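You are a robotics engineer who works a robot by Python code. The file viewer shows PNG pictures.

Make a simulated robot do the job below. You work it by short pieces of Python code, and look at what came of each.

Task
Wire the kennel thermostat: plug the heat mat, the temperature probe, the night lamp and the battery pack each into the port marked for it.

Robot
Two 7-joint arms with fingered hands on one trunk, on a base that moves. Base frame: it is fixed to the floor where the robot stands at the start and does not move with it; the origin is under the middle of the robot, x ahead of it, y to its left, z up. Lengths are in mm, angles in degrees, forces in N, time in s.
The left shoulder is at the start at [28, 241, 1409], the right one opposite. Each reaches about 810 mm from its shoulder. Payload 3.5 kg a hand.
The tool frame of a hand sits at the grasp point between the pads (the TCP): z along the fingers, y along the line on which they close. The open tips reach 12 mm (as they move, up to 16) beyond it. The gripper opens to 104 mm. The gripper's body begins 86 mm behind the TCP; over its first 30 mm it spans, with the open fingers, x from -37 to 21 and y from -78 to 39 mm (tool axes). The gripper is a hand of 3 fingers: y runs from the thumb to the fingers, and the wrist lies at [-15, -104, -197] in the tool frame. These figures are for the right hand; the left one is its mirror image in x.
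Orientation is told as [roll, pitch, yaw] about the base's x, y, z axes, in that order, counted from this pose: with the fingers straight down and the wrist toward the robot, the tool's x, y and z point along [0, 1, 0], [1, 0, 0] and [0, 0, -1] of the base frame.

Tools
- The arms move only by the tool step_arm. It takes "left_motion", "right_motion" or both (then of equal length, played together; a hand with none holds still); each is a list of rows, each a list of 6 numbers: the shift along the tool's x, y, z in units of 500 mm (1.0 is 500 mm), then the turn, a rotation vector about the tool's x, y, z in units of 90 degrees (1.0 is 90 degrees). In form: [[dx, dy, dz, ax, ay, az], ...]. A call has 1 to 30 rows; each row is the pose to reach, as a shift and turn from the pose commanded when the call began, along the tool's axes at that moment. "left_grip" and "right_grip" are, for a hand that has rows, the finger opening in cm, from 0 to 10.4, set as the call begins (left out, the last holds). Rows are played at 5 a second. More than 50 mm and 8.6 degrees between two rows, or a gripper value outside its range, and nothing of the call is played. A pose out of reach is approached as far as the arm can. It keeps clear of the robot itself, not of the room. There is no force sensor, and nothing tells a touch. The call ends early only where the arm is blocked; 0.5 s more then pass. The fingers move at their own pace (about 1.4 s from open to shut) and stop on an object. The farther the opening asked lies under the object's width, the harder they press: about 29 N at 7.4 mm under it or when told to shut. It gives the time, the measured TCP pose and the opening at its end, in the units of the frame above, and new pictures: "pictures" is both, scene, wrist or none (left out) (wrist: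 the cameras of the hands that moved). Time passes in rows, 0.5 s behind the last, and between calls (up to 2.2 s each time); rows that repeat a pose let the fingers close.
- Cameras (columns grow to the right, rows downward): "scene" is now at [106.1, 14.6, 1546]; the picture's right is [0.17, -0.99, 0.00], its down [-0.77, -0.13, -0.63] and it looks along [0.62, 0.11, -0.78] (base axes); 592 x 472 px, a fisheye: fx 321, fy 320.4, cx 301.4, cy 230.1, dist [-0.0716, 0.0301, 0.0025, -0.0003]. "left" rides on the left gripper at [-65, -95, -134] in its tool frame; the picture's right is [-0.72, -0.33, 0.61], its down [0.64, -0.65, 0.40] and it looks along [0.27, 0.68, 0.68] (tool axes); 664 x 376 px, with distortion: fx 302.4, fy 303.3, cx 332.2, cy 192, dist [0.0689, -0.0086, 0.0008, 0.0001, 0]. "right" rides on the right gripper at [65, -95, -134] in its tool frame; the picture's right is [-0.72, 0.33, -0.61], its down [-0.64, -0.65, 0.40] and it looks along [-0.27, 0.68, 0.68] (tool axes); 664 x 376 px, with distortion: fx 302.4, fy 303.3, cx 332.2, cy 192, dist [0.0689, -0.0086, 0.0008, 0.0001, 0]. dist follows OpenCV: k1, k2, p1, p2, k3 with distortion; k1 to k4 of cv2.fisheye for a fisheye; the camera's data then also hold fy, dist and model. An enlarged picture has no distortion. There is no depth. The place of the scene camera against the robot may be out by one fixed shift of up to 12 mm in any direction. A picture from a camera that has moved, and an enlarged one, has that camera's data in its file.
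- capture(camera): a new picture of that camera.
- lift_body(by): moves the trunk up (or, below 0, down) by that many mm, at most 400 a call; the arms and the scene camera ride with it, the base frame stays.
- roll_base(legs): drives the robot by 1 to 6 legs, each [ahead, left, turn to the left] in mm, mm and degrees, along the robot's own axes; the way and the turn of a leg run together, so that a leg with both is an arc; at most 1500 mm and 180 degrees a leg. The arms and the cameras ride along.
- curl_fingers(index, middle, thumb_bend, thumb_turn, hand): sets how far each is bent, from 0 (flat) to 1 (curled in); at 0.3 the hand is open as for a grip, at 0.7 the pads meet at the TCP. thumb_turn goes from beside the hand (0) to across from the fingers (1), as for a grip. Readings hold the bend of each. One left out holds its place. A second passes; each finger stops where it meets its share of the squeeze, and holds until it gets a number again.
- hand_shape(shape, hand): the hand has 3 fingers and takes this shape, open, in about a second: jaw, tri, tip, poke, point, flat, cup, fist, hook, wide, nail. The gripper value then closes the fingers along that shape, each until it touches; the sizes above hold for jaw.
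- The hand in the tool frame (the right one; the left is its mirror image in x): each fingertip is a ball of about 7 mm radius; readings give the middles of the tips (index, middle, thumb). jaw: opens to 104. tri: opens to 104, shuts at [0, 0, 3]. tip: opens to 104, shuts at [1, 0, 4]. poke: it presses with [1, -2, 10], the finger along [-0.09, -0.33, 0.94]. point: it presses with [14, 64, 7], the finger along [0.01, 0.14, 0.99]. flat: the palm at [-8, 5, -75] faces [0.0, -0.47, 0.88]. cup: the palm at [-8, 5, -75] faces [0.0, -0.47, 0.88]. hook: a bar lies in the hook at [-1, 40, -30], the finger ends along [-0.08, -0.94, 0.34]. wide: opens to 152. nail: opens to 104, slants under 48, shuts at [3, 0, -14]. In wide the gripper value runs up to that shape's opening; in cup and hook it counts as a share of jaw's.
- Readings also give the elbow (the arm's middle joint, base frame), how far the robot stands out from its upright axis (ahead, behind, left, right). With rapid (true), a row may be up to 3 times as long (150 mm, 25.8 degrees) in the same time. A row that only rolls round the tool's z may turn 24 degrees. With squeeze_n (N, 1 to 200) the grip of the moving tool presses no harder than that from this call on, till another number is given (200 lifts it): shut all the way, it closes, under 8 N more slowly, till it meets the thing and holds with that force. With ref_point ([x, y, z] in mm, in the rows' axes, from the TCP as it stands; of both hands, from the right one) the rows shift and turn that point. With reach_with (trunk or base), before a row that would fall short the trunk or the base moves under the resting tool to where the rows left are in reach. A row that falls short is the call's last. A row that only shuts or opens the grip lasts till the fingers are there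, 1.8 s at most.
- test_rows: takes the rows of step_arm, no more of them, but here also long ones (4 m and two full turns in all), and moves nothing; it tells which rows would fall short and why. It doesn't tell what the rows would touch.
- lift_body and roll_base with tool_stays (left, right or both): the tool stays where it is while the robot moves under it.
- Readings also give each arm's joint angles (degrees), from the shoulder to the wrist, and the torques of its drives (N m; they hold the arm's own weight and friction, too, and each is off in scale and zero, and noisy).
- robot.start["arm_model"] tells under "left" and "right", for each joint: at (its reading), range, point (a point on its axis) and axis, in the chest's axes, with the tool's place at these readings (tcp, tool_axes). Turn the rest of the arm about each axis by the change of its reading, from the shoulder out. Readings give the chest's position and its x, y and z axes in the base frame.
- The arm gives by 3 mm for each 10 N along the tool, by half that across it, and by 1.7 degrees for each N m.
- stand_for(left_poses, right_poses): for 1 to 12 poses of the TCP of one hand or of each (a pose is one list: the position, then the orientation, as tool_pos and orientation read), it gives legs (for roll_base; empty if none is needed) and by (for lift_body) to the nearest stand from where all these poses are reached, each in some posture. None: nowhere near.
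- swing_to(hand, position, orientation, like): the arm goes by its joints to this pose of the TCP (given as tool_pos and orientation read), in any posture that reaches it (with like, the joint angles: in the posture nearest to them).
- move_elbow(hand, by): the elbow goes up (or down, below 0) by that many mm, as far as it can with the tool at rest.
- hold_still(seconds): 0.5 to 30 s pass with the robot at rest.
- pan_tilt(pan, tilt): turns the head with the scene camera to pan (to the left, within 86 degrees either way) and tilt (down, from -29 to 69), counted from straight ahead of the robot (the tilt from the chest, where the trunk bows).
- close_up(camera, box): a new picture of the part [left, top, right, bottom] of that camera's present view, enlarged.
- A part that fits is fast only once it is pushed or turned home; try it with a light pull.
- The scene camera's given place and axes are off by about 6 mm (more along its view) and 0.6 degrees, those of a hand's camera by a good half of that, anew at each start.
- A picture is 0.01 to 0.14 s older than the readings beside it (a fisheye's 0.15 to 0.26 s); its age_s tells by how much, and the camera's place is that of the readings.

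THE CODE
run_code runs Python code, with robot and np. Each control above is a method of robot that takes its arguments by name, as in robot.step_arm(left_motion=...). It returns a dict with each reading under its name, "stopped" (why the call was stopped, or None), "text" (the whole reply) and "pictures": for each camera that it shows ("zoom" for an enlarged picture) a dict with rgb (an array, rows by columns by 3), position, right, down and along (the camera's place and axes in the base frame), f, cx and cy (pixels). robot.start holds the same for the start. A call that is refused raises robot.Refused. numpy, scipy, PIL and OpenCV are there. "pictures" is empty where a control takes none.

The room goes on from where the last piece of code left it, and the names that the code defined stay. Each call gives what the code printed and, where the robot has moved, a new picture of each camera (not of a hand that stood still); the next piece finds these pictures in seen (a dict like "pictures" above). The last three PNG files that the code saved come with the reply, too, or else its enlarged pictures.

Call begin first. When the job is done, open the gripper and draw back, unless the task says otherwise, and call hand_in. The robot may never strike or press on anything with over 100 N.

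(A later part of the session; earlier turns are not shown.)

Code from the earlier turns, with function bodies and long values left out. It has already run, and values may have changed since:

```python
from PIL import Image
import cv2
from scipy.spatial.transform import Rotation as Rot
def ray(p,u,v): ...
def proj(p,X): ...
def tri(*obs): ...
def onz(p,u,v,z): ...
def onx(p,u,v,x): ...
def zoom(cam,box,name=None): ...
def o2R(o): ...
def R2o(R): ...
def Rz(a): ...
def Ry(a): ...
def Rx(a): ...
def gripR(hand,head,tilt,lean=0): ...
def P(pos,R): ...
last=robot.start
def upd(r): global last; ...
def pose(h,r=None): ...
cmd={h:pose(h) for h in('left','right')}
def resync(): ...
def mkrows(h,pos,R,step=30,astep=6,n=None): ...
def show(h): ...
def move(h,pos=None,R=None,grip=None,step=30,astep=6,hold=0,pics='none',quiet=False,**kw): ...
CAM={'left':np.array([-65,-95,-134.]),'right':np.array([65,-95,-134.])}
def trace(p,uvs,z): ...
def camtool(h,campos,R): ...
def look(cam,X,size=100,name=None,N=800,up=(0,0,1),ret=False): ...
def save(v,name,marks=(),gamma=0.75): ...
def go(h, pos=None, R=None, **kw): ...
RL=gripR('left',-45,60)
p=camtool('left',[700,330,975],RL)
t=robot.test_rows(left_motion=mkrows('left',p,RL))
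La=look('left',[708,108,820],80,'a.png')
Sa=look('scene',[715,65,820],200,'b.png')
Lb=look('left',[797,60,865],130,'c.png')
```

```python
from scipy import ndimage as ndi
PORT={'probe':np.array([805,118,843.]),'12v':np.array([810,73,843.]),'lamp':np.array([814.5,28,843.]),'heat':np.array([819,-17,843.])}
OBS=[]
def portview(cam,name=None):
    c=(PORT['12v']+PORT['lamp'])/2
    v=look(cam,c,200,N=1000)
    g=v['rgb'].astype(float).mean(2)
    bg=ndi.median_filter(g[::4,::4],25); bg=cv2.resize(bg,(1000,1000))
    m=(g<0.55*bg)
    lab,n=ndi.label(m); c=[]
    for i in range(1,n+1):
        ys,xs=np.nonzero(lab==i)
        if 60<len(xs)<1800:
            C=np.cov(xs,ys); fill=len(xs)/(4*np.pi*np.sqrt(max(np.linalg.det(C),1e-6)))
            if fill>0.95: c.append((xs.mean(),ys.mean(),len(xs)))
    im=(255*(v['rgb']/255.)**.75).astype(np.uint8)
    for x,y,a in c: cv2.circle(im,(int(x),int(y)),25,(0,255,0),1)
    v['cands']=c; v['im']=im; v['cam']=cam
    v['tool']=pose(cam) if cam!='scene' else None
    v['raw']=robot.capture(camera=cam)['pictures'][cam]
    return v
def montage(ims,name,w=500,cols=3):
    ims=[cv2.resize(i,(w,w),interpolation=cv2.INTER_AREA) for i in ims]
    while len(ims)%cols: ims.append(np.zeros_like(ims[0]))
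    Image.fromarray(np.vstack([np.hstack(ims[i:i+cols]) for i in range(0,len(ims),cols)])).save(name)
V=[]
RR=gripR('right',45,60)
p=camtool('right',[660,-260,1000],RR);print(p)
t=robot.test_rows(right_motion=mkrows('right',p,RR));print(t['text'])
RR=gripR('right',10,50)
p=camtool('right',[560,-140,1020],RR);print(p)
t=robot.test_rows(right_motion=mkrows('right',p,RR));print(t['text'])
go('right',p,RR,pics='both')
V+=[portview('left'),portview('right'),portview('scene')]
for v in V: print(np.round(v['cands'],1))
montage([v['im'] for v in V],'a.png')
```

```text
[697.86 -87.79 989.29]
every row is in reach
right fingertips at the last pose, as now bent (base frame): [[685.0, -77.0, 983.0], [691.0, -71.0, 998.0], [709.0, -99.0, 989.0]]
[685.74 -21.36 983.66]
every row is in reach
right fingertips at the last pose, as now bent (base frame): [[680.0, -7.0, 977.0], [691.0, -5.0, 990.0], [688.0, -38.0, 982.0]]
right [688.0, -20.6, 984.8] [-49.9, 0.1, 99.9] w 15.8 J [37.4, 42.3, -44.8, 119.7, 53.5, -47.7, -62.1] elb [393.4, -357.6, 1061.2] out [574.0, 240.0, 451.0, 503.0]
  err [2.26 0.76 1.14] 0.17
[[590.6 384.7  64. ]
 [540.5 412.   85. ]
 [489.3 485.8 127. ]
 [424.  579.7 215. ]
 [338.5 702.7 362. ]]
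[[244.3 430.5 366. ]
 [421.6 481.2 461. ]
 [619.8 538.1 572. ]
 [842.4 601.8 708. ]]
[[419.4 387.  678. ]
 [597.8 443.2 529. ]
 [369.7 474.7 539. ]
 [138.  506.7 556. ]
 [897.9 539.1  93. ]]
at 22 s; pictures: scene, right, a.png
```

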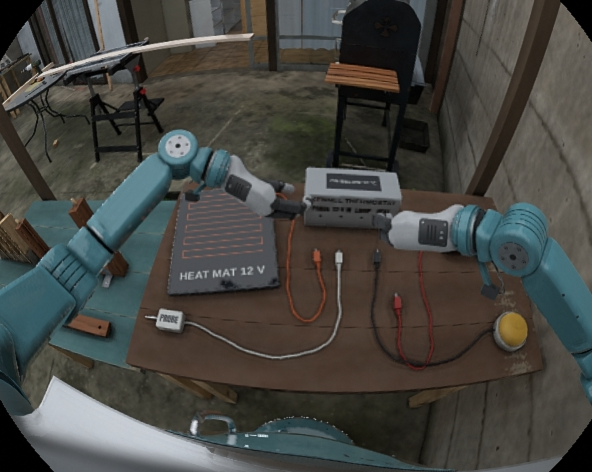

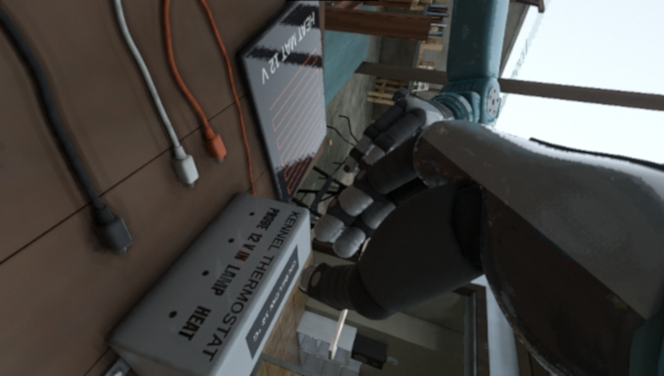

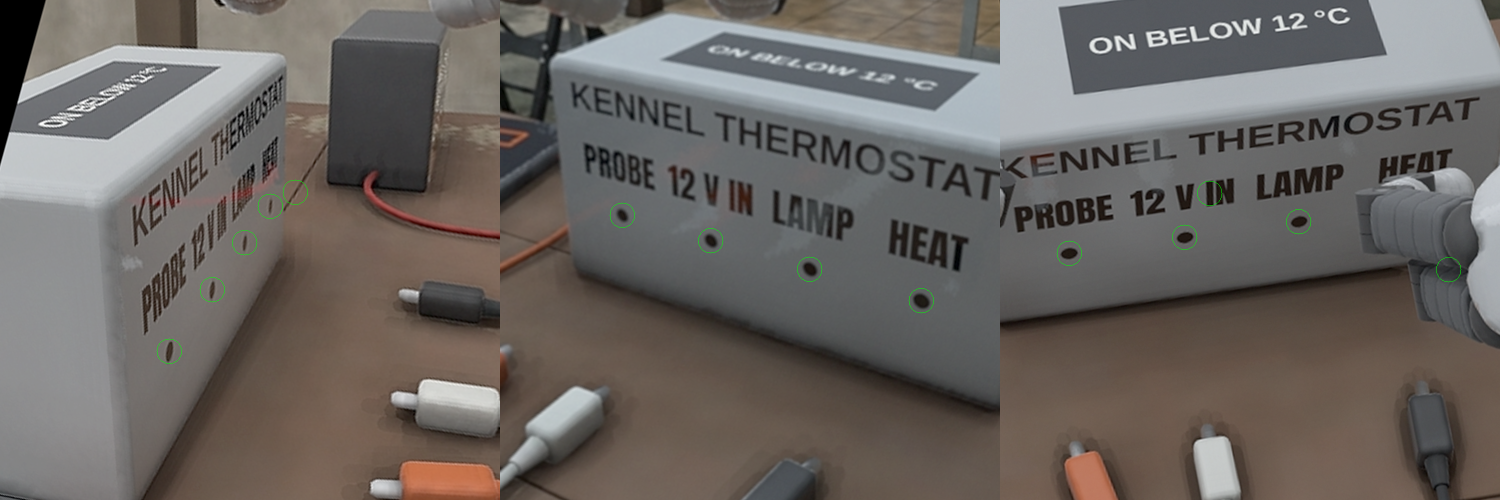

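```python
plan=[('right',(0,25),[600,-70,1080]),('right',(-25,30),[600,0,1100]),('right',(-60,10),[600,-30,1130]),
      ('left',(0,35),[580,230,1060]),('left',(30,30),[590,200,1100]),('left',(65,10),[590,210,1130])]
for h,(hd,tl),c in plan:
    R=gripR(h,hd,tl);p=camtool(h,c,R)
    print(h,p,robot.test_rows(**{h+'_motion':mkrows(h,p,R)})['text'][:80].replace('\n',' '))
LW=[seen.get('left') or V[0]['raw']]
go('left',[640,300,1050],gripR('left',0,35),quiet=True)
for h,(hd,tl),c in plan[:3]:
    R=gripR(h,hd,tl);p=camtool(h,c,R)
    go(h,p,R,hold=2)
    V.append(portview(h))
go('right',[620,-130,1020],gripR('right',-30,20))
V.append(portview('scene'))
for h,(hd,tl),c in plan[3:]:
    R=gripR(h,hd,tl);p=camtool(h,c,R)
    go(h,p,R,hold=2)
    V.append(portview(h))
for v in V[3:]: print(v['cam'],np.round(v['cands'],1).tolist())
montage([v['im'] for v in V[3:]],'a.png',w=400,cols=4)
```

```text
right [715.54  25.   986.02] every row is in reach right fingertips at the last pose, as now bent (base frame
right [ 751.89   33.99 1016.45] every row is in reach right fingertips at the last pose, as now bent (base frame
right [ 725.91  -58.09 1009.32] every row is in reach right fingertips at the last pose, as now bent (base frame
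left [710.1  135.   987.52] every row is in reach left fingertips at the last pose, as now bent (base frame)
left [ 744.27  179.37 1016.45] every row is in reach left fingertips at the last pose, as now bent (base frame)
left [ 712.99  248.96 1009.32] every row is in reach left fingertips at the last pose, as now bent (base frame)
right [711.8, 26.4, 985.3] [-25.0, -0.1, 90.2] w 15.8 J [53.3, 24.9, -47.9, 101.3, 58.9, -70.2, -44.4] elb [474.3, -277.7, 1072.5] out [540.0, 240.0, 590.0, 422.0]
  err [-3.74  1.4  -0.72] 0.22
right [753.5, 32.2, 1015.1] [-30.4, -0.4, 65.1] w 15.8 J [56.2, 17.1, -49.7, 101.5, 32.0, -76.5, -17.1] elb [490.2, -234.8, 1077.1] out [591.0, 240.0, 590.0, 377.0]
  err [ 1.61 -1.79 -1.35] 0.57
right [726.8, -57.3, 1009.6] [-9.7, 0.1, 30.1] w 15.8 J [49.2, 21.7, -36.0, 108.1, 30.1, -93.3, 11.4] elb [467.2, -267.0, 1057.2] out [585.0, 240.0, 590.0, 407.0]
  err [0.89 0.79 0.28] 0.33
STOPPED: stopped in row 6 (right hand): the arm was blocked; the commanded pose is now the measured one
OFF 5.068530358989676 0.8123177002842938 time_s: 30.9
left_tool_pos: [639.8, 301.4, 1051.6]
left_orientation: [34.9, -0.2, -89.8]
left_grip_width: 29.7
left_shape: jaw
left_bend: [0.59, 0.59, 0.59, 1.0]
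left_fingertips: [[-6.0, 21.6, 4.2], [11.0, 22.0, 4.1], [0.0, -22.7, 3.3]]
left_joint angles: [36.5, 67.8, -27.7, 128.0, 82.8, -56.6, -55.3]
left_joint torques: [7.06, 5.84, 5.27, 1.98, -0.03, 0.53, 0.08]
left_elbow: [340.7, 584.7, 1154.9]
right_tool_pos: [620.3, -125.2, 1021.6]
right_orientation: [-20.1, 0.1, 59.2]
right_grip_width: 15.8
right_shape: jaw
right_bend: [0.64, 0.64, 0.63, 1.0]
right_fingertips: [[5.6, 14.8, 3.5], [-11.3,
right [620.3, -125.2, 1021.6] [-20.1, 0.1, 59.2] w 15.8 J [33.8, 46.4, -25.2, 135.3, 52.1, -84.4, -10.8] elb [379.0, -382.7, 1071.4] out [468.0, 240.0, 591.0, 524.0]
  err [0.3 4.8 1.6] 0.81
left [711.2, 135.9, 987.3] [34.8, 0.0, -89.8] w 29.7 J [49.0, 31.1, -48.3, 110.2, 51.9, -63.5, -44.3] elb [446.1, 445.0, 1065.7] out [539.0, 240.0, 451.0, 524.0]
  err [ 1.1   0.9  -0.22] 0.28
left [744.3, 179.8, 1016.5] [30.1, -0.1, -60.2] w 29.7 J [52.0, 26.3, -44.5, 109.8, 33.8, -78.9, -16.0] elb [466.1, 426.1, 1073.5] out [584.0, 240.0, 429.0, 524.0]
  err [0.03 0.43 0.05] 0.24
left [712.3, 246.6, 1009.7] [9.9, -0.2, -24.9] w 29.7 J [45.3, 28.0, -32.0, 114.1, 30.8, -94.6, 13.8] elb [445.5, 438.2, 1055.2] out [577.0, 240.0, 441.0, 524.0]
  err [-0.69 -2.36  0.38] 0.24
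right [[520.3, 52.1, 134.0], [164.9, 234.4, 133.0], [451.2, 400.0, 613.0], [210.6, 420.7, 389.0], [406.9, 475.8, 446.0], [618.3, 535.1, 514.0]]
right [[993.4, 326.7, 72.0], [448.4, 407.2, 540.0], [179.4, 461.0, 397.0], [400.3, 482.3, 421.0], [626.6, 504.2, 445.0], [858.1, 526.3, 466.0]]
right [[293.4, 45.6, 130.0], [456.9, 419.3, 483.0], [196.5, 442.6, 353.0], [409.4, 486.2, 365.0], [630.3, 531.1, 381.0], [860.3, 578.0, 400.0], [753.5, 959.9, 67.0], [674.4, 989.7, 97.0]]
scene [[419.3, 387.5, 670.0], [822.7, 412.1, 517.0], [598.1, 443.5, 537.0], [369.8, 475.4, 551.0], [138.0, 507.5, 558.0]]
left [[709.3, 5.5, 61.0], [703.3, 384.6, 334.0], [558.1, 470.9, 408.0], [390.8, 570.3, 524.0], [196.5, 685.9, 667.0], [904.2, 687.7, 418.0], [960.0, 960.6, 758.0]]
left [[746.8, 371.0, 331.0], [450.8, 458.1, 606.0], [589.1, 465.9, 395.0], [412.5, 571.9, 469.0], [213.3, 691.4, 582.0]]
left [[755.9, 341.5, 324.0], [468.9, 445.3, 580.0], [602.2, 443.4, 370.0], [431.3, 556.7, 441.0], [240.5, 683.1, 522.0]]
at 37 s; pictures: scene, right, left, a.png
```

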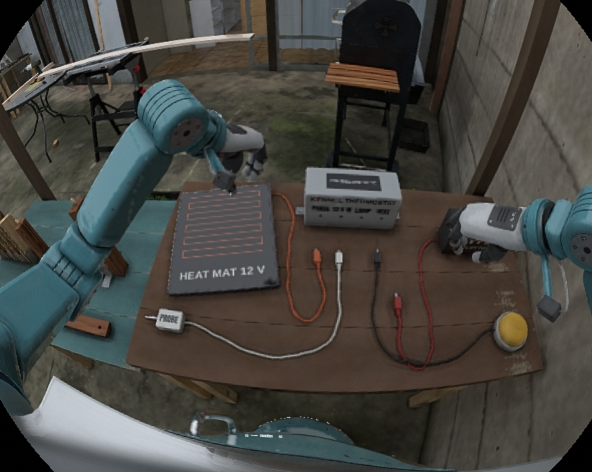

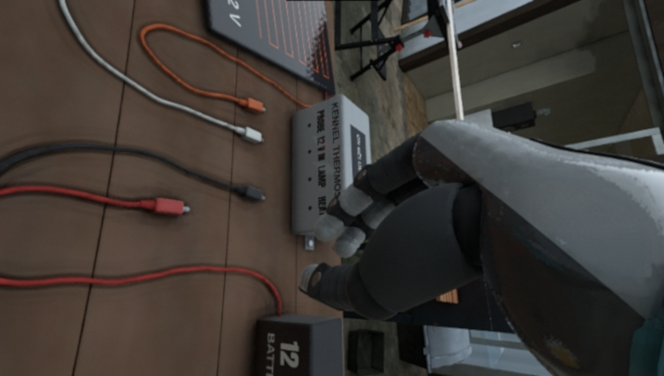

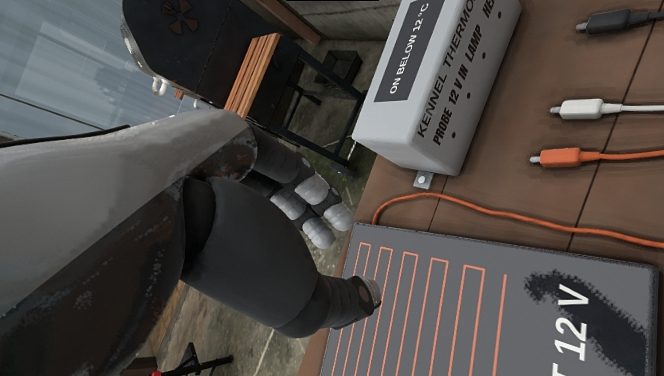

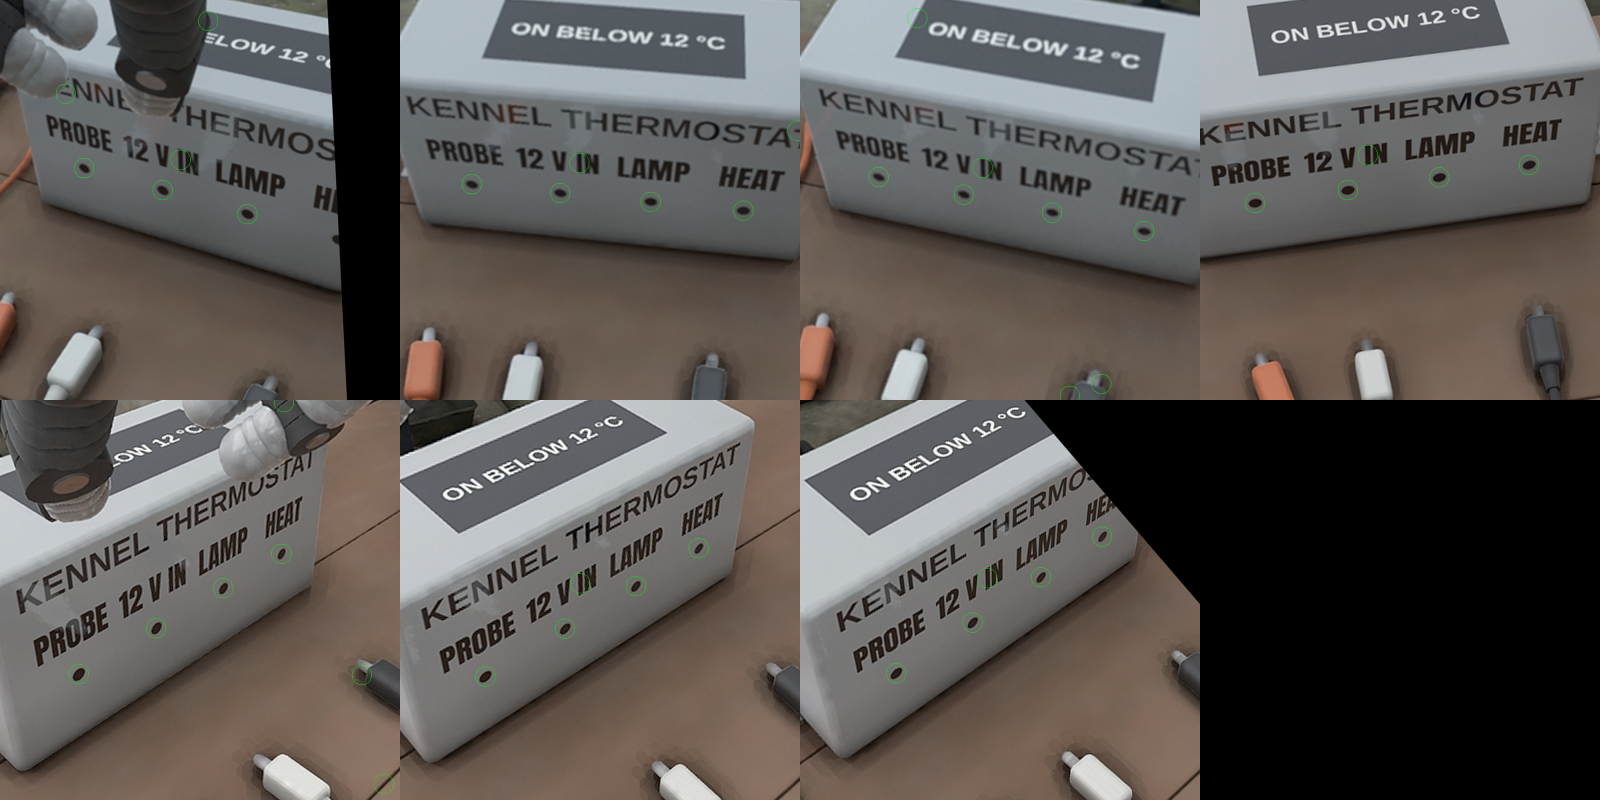

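```python
print(last['right_joint torques'])
go('right',[700,-40,1015],gripR('right',-30,20),step=20)
print(last['right_joint torques'])
r=upd(robot.pan_tilt(pan=35,tilt=62))
sc=r['pictures']['scene']
Image.fromarray(cv2.resize((255*(sc['rgb']/255.)**.7).astype(np.uint8),None,fx=2,fy=2,interpolation=cv2.INTER_CUBIC)).save('a.png')
```

```text
[8.61, 4.71, 3.94, 2.34, -0.16, 0.5, 0.12]
right [700.6, -39.7, 1015.7] [-19.9, -0.4, 60.2] w 15.8 J [48.3, 27.5, -38.6, 115.0, 42.3, -84.9, -13.0] elb [455.4, -293.8, 1060.6] out [577.0, 240.0, 441.0, 437.0]
  err [0.6 0.3 0.7] 0.46
[11.28, 1.61, 4.04, 3.38, -0.21, 0.57, 0.13]
at 39 s; pictures: scene, right, a.png
```

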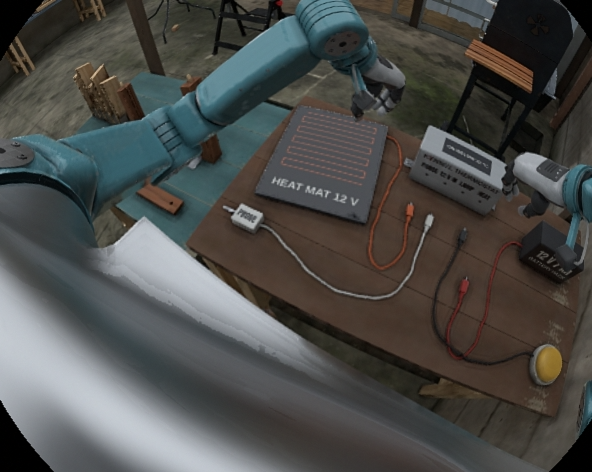

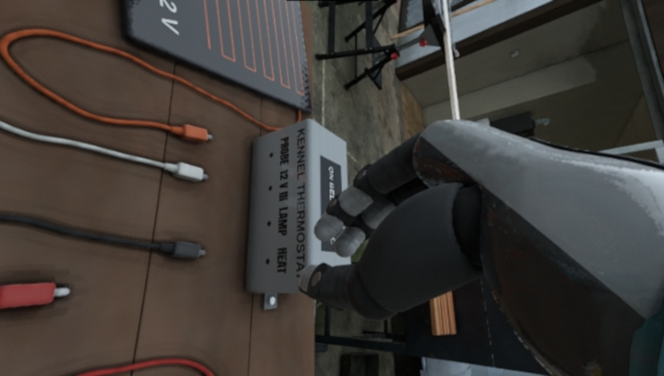

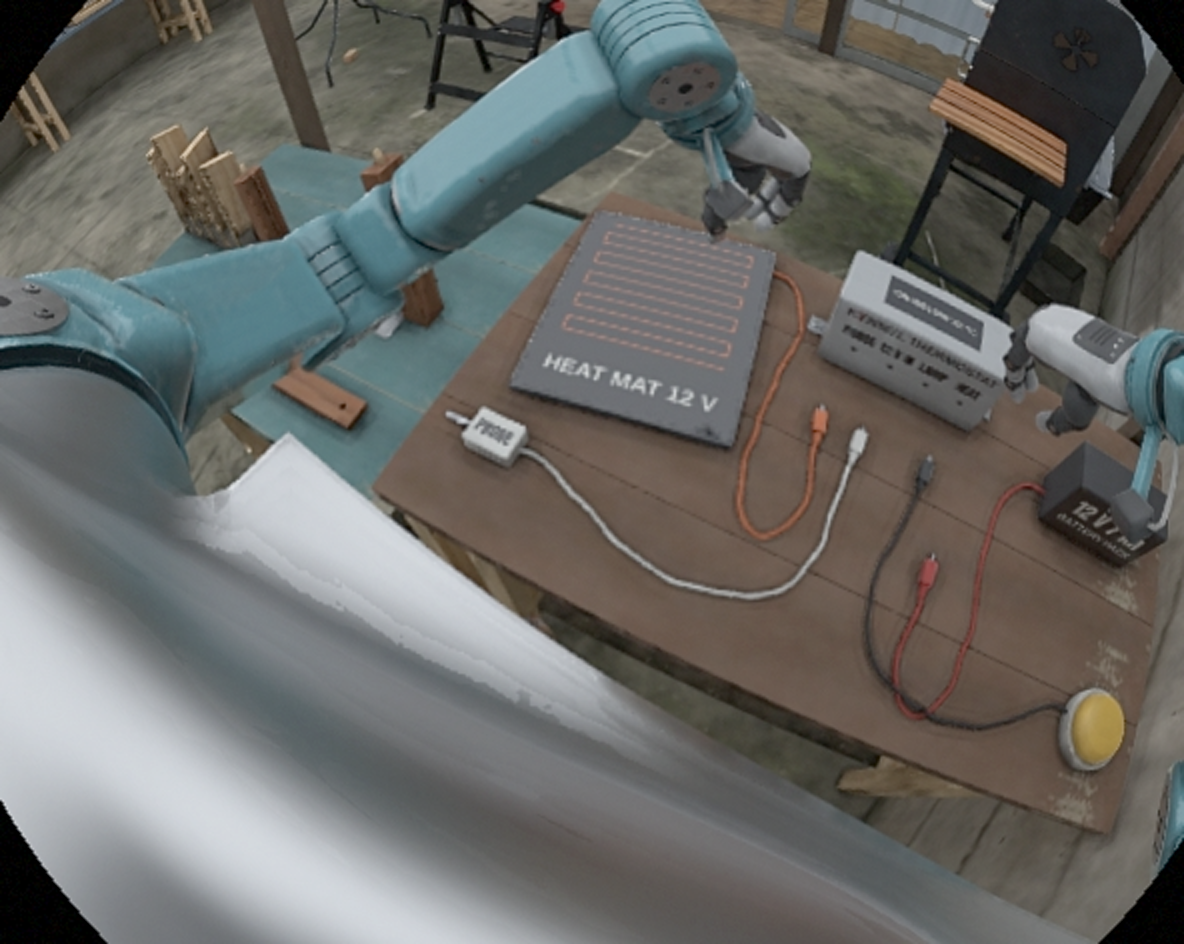

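```python
r=upd(robot.pan_tilt(pan=-4,tilt=47))
from scipy.optimize import least_squares
names=['probe','12v','lamp','heat']
px=[[(338.5,702.7),(424,579.7),(489.3,485.8),(540.5,412)],
[(244.3,430.5),(421.6,481.2),(619.8,538.1),(842.4,601.8)],
[(138,506.7),(369.7,474.7),(597.8,443.2),None],
[(210.6,420.7),(406.9,475.8),(618.3,535.1),None],
[(179.4,461),(400.3,482.3),(626.6,504.2),(858.1,526.3)],
[(196.5,442.6),(409.4,486.2),(630.3,531.1),(860.3,578)],
[(138,507.5),(369.8,475.4),(598.1,443.5),(822.7,412.1)],
[(196.5,685.9),(390.8,570.3),(558.1,470.9),(703.3,384.6)],
[(213.3,691.4),(412.5,571.9),(589.1,465.9),(746.8,371)],
[(240.5,683.1),(431.3,556.7),(602.2,443.4),(755.9,341.5)]]
def axes(p): return np.array([p['right'],p['down'],p['along']],float).T
def corrected(v,c):
    A=axes(v['raw']);dR=A@Rot.from_rotvec(c[3:],degrees=True).as_matrix()@np.linalg.inv(A)
    w=dict(v);w['position']=v['position']+A@c[:3]
    for k in('right','down','along'): w[k]=dR@v[k]
    return w
cams=['left','right','scene']
def ports_from(x):
    c=x[:3];a=np.radians(x[3]);s=x[4]
    return [c+np.array([-np.sin(a),np.cos(a),0])*s*(1.5-i) for i in range(4)]
def res(x):
    Ps=ports_from(x);out=[]
    for j,(v,pp) in enumerate(zip(V,px)):
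        i=cams.index(v['cam']);n=x[23+6*j:29+6*j]
        w=corrected(v,x[5+6*i:11+6*i]+n)
        for X,uv in zip(Ps,pp):
            if uv: out+=list((proj(w,X)-uv)/1.0)
        out+=list(n[:3]/0.7)+list(n[3:]/0.12)
    for i,(a,b) in enumerate([(2.5,.3),(2.5,.3),(8,.5)]):
        out+=list(x[5+6*i:8+6*i]/a)+list(x[8+6*i:11+6*i]/b)
    return np.array(out)
x0=np.zeros(23+6*len(V));x0[:5]=[812,50,843,6,45]
s=least_squares(res,x0);x=s.x
sd=np.sqrt(np.diag(np.linalg.inv(s.jac.T@s.jac)))
print(x[:5],sd[:5],s.cost*2,len(s.fun)-len(x))
for i in range(3): print(cams[i],x[5+6*i:11+6*i],sd[5+6*i:11+6*i])
print(x[23:].reshape(-1,6))
print(np.array(ports_from(x)))
```

```text
[817.53  48.89 839.28   6.39  46.7 ] [0.79 0.85 1.16 0.2  0.21] 22.14935365152484 71
left [-2.72  0.28  5.99  0.03 -0.04 -0.03] [1.47 1.03 1.35 0.19 0.15 0.16]
right [ 0.57 -0.37 -2.53 -0.11  0.18  0.24] [1.53 1.41 1.46 0.2  0.19 0.17]
scene [ 2.28  4.3   1.54 -0.21  0.07  0.07] [4.79 5.03 3.35 0.39 0.38 0.19]
[[-0.12 -0.39  0.3   0.05 -0.01 -0.03]
 [-0.31  0.19  0.08 -0.06 -0.04  0.02]
 [ 0.    0.03 -0.03 -0.01  0.   -0.  ]
 [ 0.13  0.47 -0.13 -0.1   0.04  0.01]
 [-0.28  0.04  0.05 -0.01 -0.04  0.  ]
 [ 0.51 -0.73 -0.2   0.15  0.08  0.01]
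 [ 0.02  0.01  0.04 -0.    0.    0.  ]
 [ 0.06 -0.57  0.24  0.09  0.   -0.03]
 [-0.06  0.27  0.1  -0.06 -0.01  0.02]
 [-0.1   0.71 -0.17 -0.08  0.01  0.04]]
[[809.74 118.5  839.28]
 [814.93  72.09 839.28]
 [820.13  25.68 839.28]
 [825.32 -20.72 839.28]]
at 41 s; pictures: scene
```

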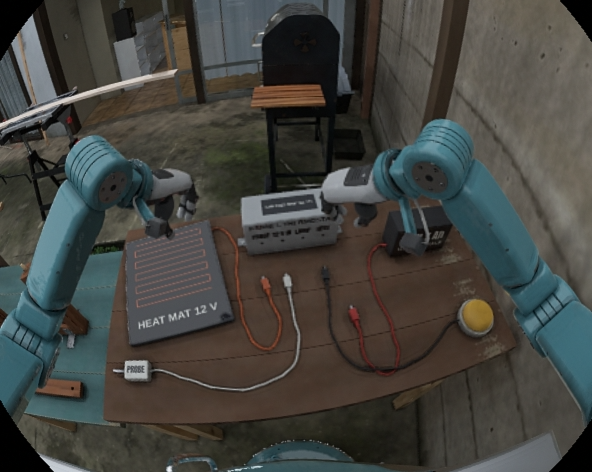

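```python
COR={c:x[5+6*i:11+6*i].copy() for i,c in enumerate(cams)}
PORT=dict(zip(names,ports_from(x)));HEAD=x[3]
def fix(p,cam):
    q=dict(p);q['raw']=p;return corrected(q,COR[cam])
def look(cam,X,size=100,name=None,N=800,up=(0,0,1),marks=()):
    p=fix(robot.capture(camera=cam)['pictures'][cam],cam)
    X=np.array(X,float);o=np.array(p['position'],float)
    a=X-o;D=np.linalg.norm(a);a/=D
    r=np.cross(a,np.array(up,float));r/=np.linalg.norm(r);d=np.cross(a,r)
    cs=np.array([proj(p,X+r*i*size/2+d*j*size/2) for i in(-1,1) for j in(-1,1)])
    H,W=p['rgb'].shape[:2]
    box=[max(0,cs[:,0].min()),max(0,cs[:,1].min()),min(W,cs[:,0].max()),min(H,cs[:,1].max())]
    z=fix(zoom(cam,box),cam)
    f=N*D/size
    Kv=np.array([[f,0,(N-1)/2],[0,f,(N-1)/2],[0,0,1]]);Kz=np.array([[z['f'],0,z['cx']],[0,z['f'],z['cy']],[0,0,1]])
    Rv=np.array([r,d,a]);Rzz=np.array([z['right'],z['down'],z['along']])
    Hm=Kz@Rzz@Rv.T@np.linalg.inv(Kv)
    im=cv2.warpPerspective(z['rgb'],Hm,(N,N),flags=cv2.INTER_CUBIC|cv2.WARP_INVERSE_MAP)
    v={'rgb':im,'position':np.array(z['position'],float),'right':r,'down':d,'along':a,'f':f,'cx':(N-1)/2,'cy':(N-1)/2}
    if name: save(v,name,marks)
    return v
La=look('left',[728,95,805],100,'a.png')
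Ra=look('right',[728,95,805],100,'b.png')
Sa=look('scene',[728,50,805],190,'c.png',N=950)
```

```text
at 41 s; pictures: a.png, b.png, c.png
```

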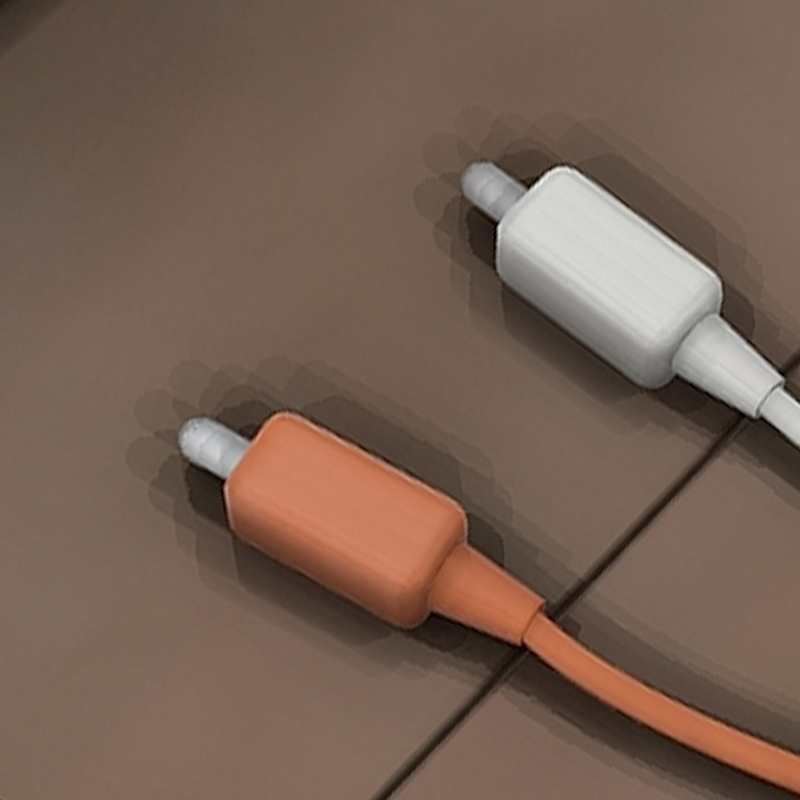

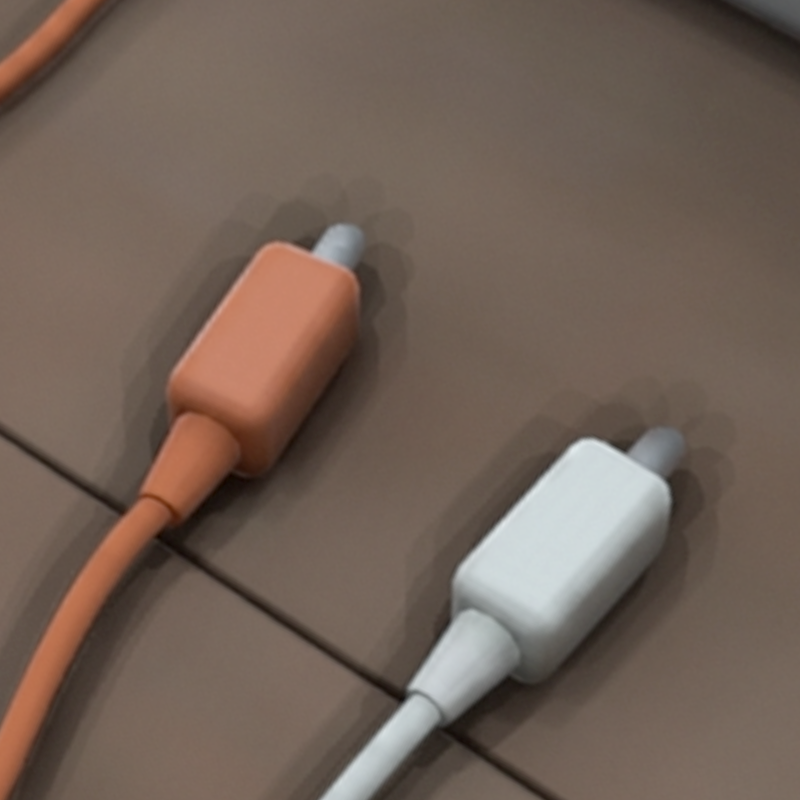

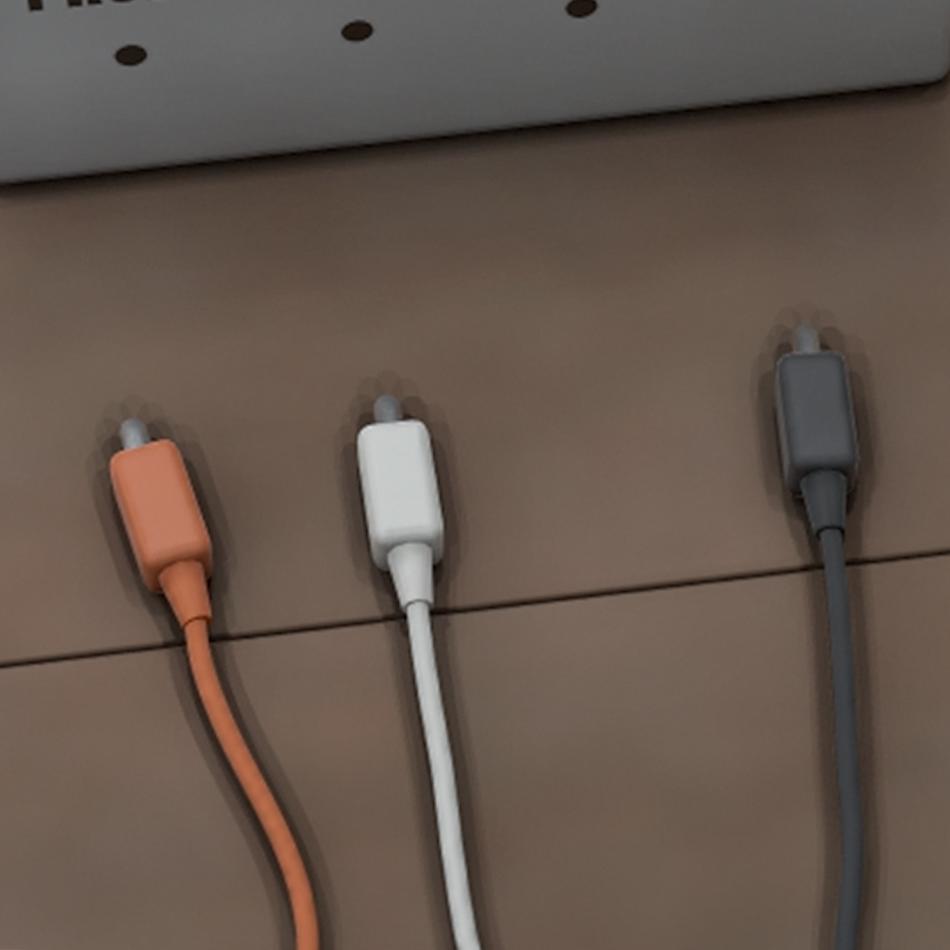

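```python
ot=tri((La,195,434),(Ra,347,240),(Sa,133,429));ob=tri((La,533,623),(Ra,160,510),(Sa,197,622))
wt=tri((La,478,178),(Ra,667,444),(Sa,387,405));wb=tri((La,770,398),(Ra,428,708),(Sa,417,604))
print(ot,ob,wt,wb,sep='\n')
for a,b in((ot,ob),(wt,wb)):
    d=a[0]-b[0];print(np.linalg.norm(d),np.degrees(np.arctan2(d[1],d[0])))
def plugpts(front,Rp,L=29,W=14.5,H=13,pin=10,boot=12):
    # front: centre of the body's front face; Rp columns: axis, left, up
    segs=[]
    c=lambda a,b,d: front+Rp@np.array([a,b,d])
    for s in(-1,1):
        for t in(-1,1): segs.append((c(0,s*W/2,t*H/2),c(-L,s*W/2,t*H/2)))
        for a in(0,-L):
            segs.append((c(a,s*W/2,-H/2),c(a,s*W/2,H/2)));segs.append((c(a,-W/2,s*H/2),c(a,W/2,s*H/2)))
    segs.append((c(0,0,0),c(pin,0,0)));segs.append((c(-L,0,0),c(-L-boot,0,0)))
    return segs
def draw(v,segs,marks=()):
    im=(255*(v['rgb']/255.)**.75).astype(np.uint8).copy()
    for a,b in segs:
        cv2.line(im,tuple(int(round(t*16)) for t in proj(v,a)),tuple(int(round(t*16)) for t in proj(v,b)),(0,255,0),1,cv2.LINE_AA,4)
    for X in marks:
        u=proj(v,X);cv2.drawMarker(im,(int(round(u[0])),int(round(u[1]))),(0,255,255),cv2.MARKER_CROSS,11,1)
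    return im
segs=[]
for a,b in((ot,ob),(wt,wb)):
    d=a[0]-b[0];hd=np.degrees(np.arctan2(d[1],d[0]));Rp=Rz(hd)
    f=b[0]+Rp[:,0]*40.5;f[2]=(a[0][2]+b[0][2])/2;print(f,hd)
    segs+=plugpts(f,Rp)
Image.fromarray(draw(La,segs)).save('a.png');Image.fromarray(draw(Ra,segs)).save('b.png')
print('black',onz(Sa,805,335,ot[0][2]),onz(Sa,830,531,ot[0][2]))
print('plank',tri((La,548,623),(Ra,150,531)))
```

```text
(array([740.93, 117.84, 805.8 ]), [0.4, 0.4, 0.7])
(array([694.74, 104.02, 805.76]), [0.6, 0.7, 0.9])
(array([745.22,  66.46, 806.  ]), [0.4, 0.6, 0.8])
(array([697.37,  61.19, 806.03]), [0.6, 0.7, 0.9])
48.21441586820607 16.649167364487266
48.145895270042516 6.287768937274214
[733.54 115.63 805.78] 16.649167364487266
[737.62  65.62 806.01] 6.287768937274214
black [759.83 -18.81 805.8 ] [711.92 -19.79 805.8 ]
plank (array([692.78, 102.25, 805.55]), [0.4, 0.4])
at 41 s; pictures: a.png, b.png
```

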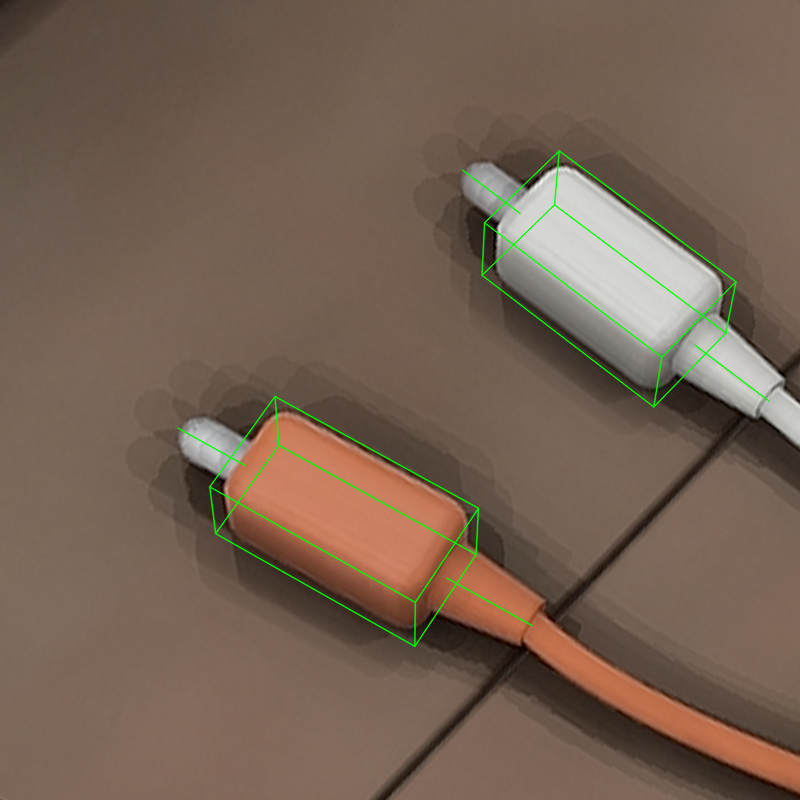

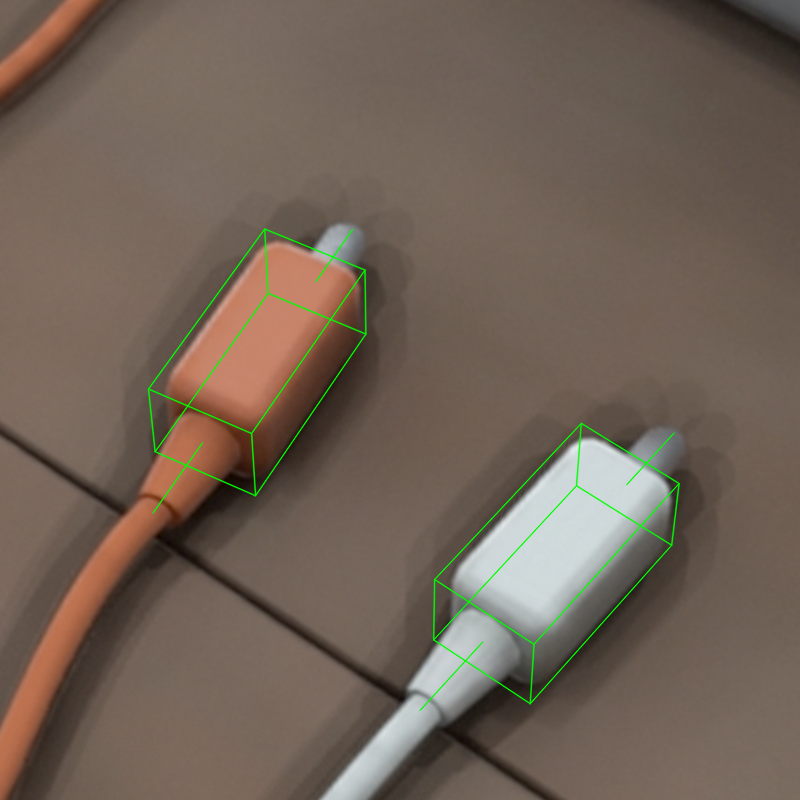

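```python
from scipy.spatial.transform import Slerp
WALL=-454
def margin(): return last['robot x, y, heading'][1]-last['stands out'][3]-WALL
def gog(h,pos,R=None,seg=45,aseg=12,**kw):
    # guarded: in pieces, watching the right elbow's room to the wall
    p0,R0_=pose(h);R=cmd[h][1] if R is None else R;pos=np.array(pos,float)
    n=max(1,int(np.ceil(max(np.linalg.norm(pos-p0)/seg,np.degrees(Rot.from_matrix(R0_.T@R).magnitude())/aseg))))
    sl=Slerp([0,1],Rot.from_matrix([R0_,R]));cmd[h]=(p0,R0_);m0=margin()
    for i in range(1,n+1):
        r=move(h,p0+(pos-p0)*i/n,sl(i/n).as_matrix(),quiet=i<n,**kw)
        if r.get('stopped'): raise RuntimeError('stopped')
        m=margin()
        if h=='right' and m<m0 and m-(m0-m)<22 and i<n: show(h);raise RuntimeError('wall near %.0f'%m)
        m0=m
    print('  wall margin',round(margin()))
    return r
RL=gripR('left',-45,65)
go('left',camtool('left',[700,350,990],RL),RL)
gog('right',[725,-10,900],gripR('right',0,0),grip=1.4)
move('right',hold=3)
print(last['right_fingertips'])
def tips(h='right'):
    p,R=pose(h);return [p+R@np.array(t) for t in last[h+'_fingertips']]
La=look('left',[725,-10,925],130,'a.png',marks=tips())
Sa=look('scene',[725,-10,915],130,'b.png',marks=tips())
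```

```text
left [737.0, 177.7, 993.5] [65.0, -0.2, -135.4] w 29.7 J [44.5, 34.8, -36.1, 82.6, 111.4, -66.6, -144.1] elb [427.8, 469.1, 1061.2] out [572.0, 240.0, 475.0, 437.0]
  err [-1.12  0.17  1.22] 0.45
right [724.2, -10.5, 899.8] [-0.3, 0.2, 90.0] w 13.4 J [54.8, 16.2, -42.0, 67.6, 72.4, -80.8, -60.2] elb [486.6, -236.0, 1071.7] out [591.0, 240.0, 475.0, 382.0]
  err [-0.8 -0.5 -0.2] 0.36
  wall margin 142
right [724.5, -10.1, 899.9] [-0.3, 0.3, 89.9] w 13.4 J [54.7, 16.2, -42.1, 67.7, 72.3, -80.7, -60.0] elb [486.6, -236.0, 1071.7] out [591.0, 240.0, 475.0, 382.0]
  err [-0.5 -0.1 -0.1] 0.44
[[6.2, 14.1, 3.7], [-11.0, 13.7, 3.9], [0.4, -15.3, 3.6]]
at 49 s; pictures: scene, right, left, a.png, b.png
```

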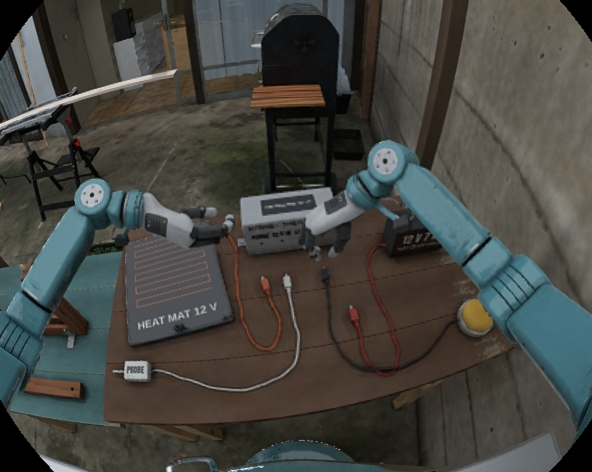

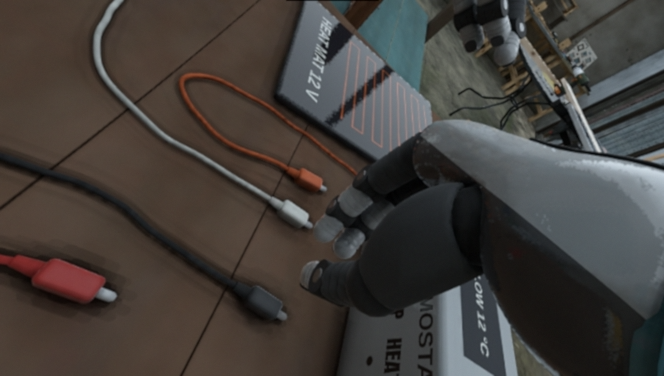

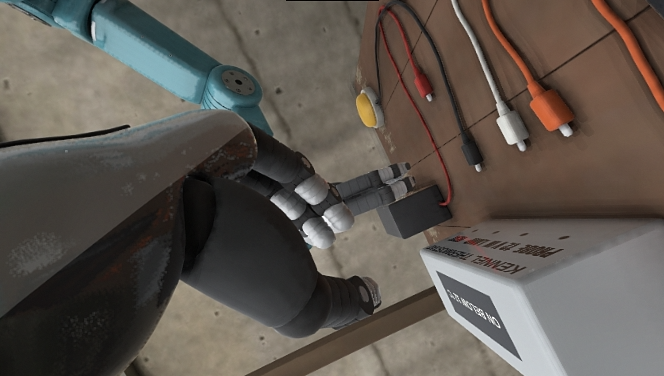

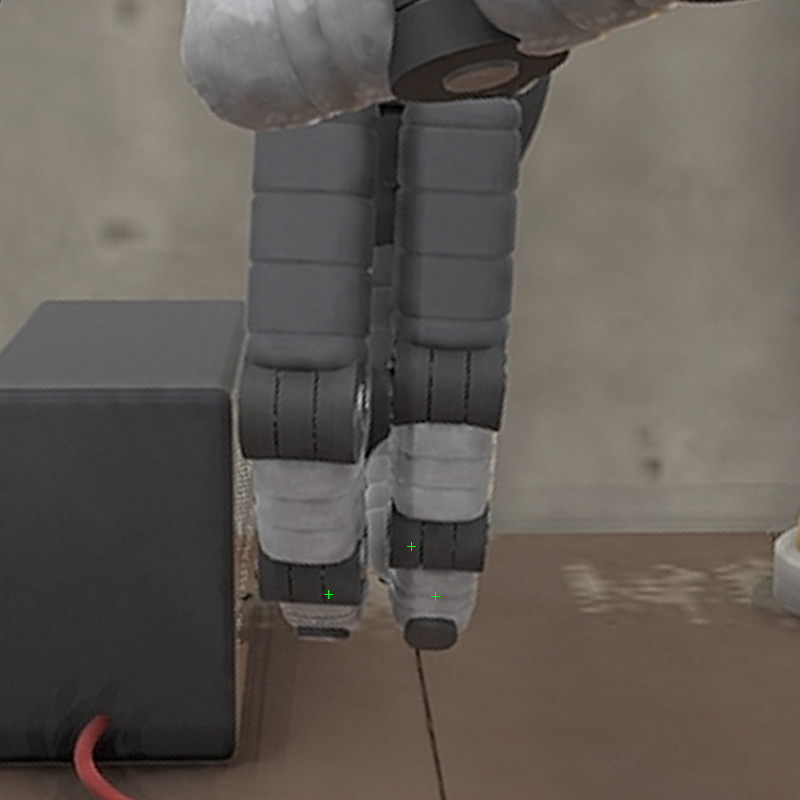

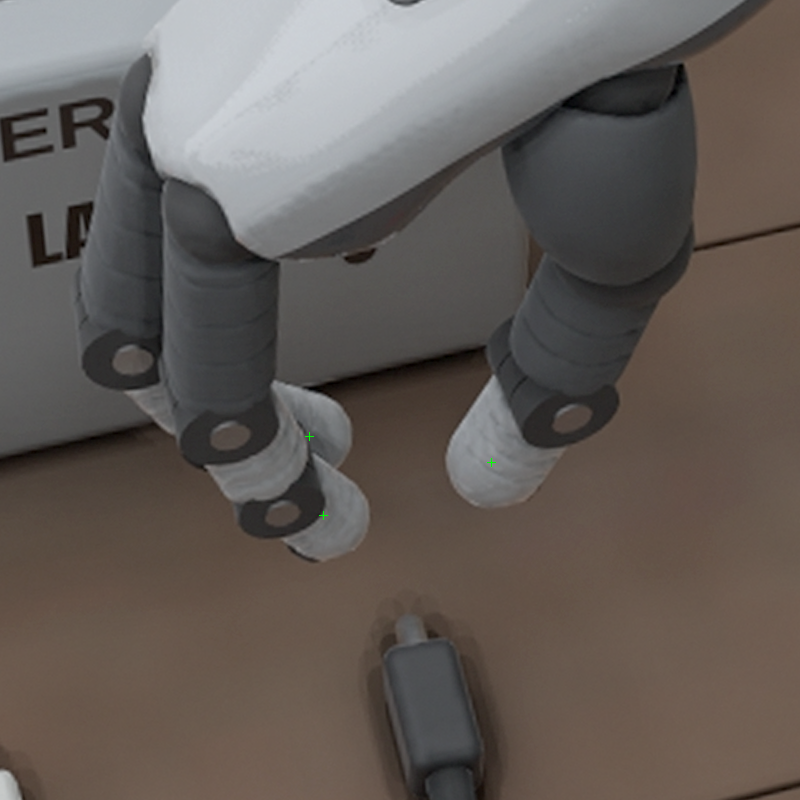

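```python
ZP=805.9
def grasp_pose(front,hd,tilt=5,back=8.5,zidx=807.4):
    R=gripR('right',hd,tilt);a=Rz(hd)[:,0]
    mid=R@np.array([-11,0,3.9]);idx=R@np.array([6.2,0,3.7])
    p=np.array(front,float)-a*(back+mid@a);p[2]=zidx-idx[2]
    return p,R
PL=dict(L=28,W=14,H=13,pin=9.7,boot=11.7)
bf=np.array([751.6,-19.0,ZP]);bh=1.2
gp,gR=grasp_pose(bf,bh);print(gp)
go('right',gp+[0,0,22],gR,grip=3.0,step=15,hold=3)
def views(X,size=80,segs=(),marks=(),cams_=('left','scene','right'),N=640,name='a.png'):
    vs={c:look(c,X,size,N=N) for c in cams_}
    Image.fromarray(np.hstack([draw(v,segs,marks) for v in vs.values()])).save(name)
    return vs
W=views(gp+[0,0,5],80,plugpts(bf,Rz(bh),**PL),tips())
```

```text
[731.81 -19.41 811.63]
right [732.0, -20.4, 833.6] [-4.8, 0.0, 91.1] w 27.4 J [50.4, 14.9, -42.4, 59.9, 70.7, -72.0, -72.2] elb [473.0, -229.0, 1053.7] out [587.0, 240.0, 475.0, 375.0]
  err [ 0.19 -0.99 -0.03] 0.22
at 51 s; pictures: scene, right, a.png
```

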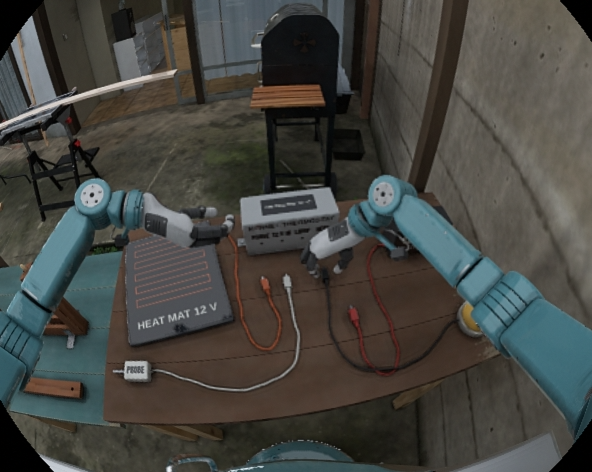

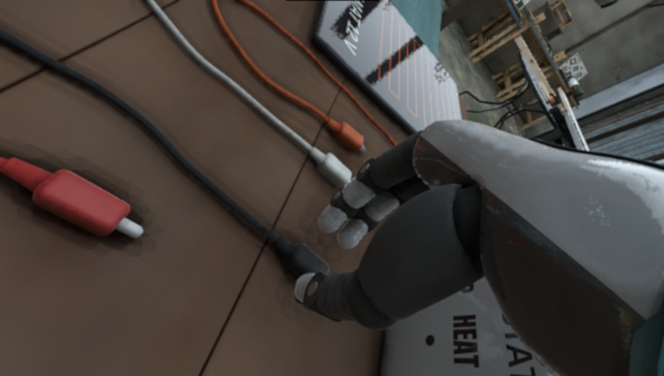

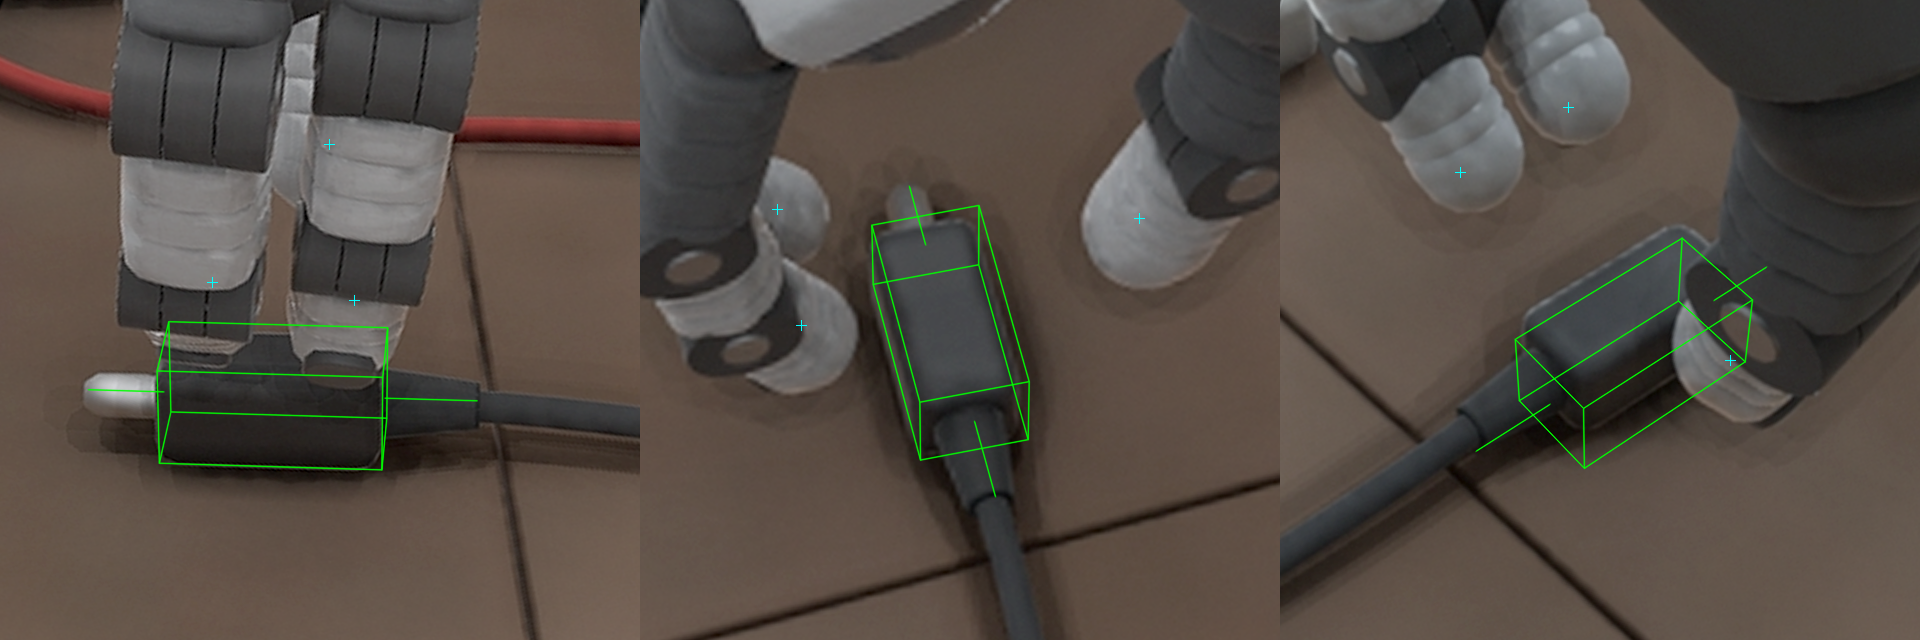

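```python
def nudge(h,d,rot=None,**kw):
    R=cmd[h][1] if rot is None else rot@cmd[h][1]
    return move(h,cmd[h][0]+np.array(d,float),R,**kw)
nudge('right',[-1,0.5,-17],step=6,hold=2)
print(last['right_joint torques'])
W=views(gp+[0,0,-3],60,plugpts(bf,Rz(bh),**PL),tips())
```

```text
right [731.0, -20.7, 816.5] [-4.6, 0.1, 91.0] w 27.4 J [49.9, 13.8, -42.4, 56.6, 70.7, -70.4, -74.8] elb [474.5, -224.8, 1051.4] out [585.0, 240.0, 475.0, 370.0]
  err [ 0.19 -1.79 -0.13] 0.46
[14.39, 0.23, 2.9, 4.45, 0.54, 0.11, 0.13]
at 52 s; pictures: scene, right, a.png
```

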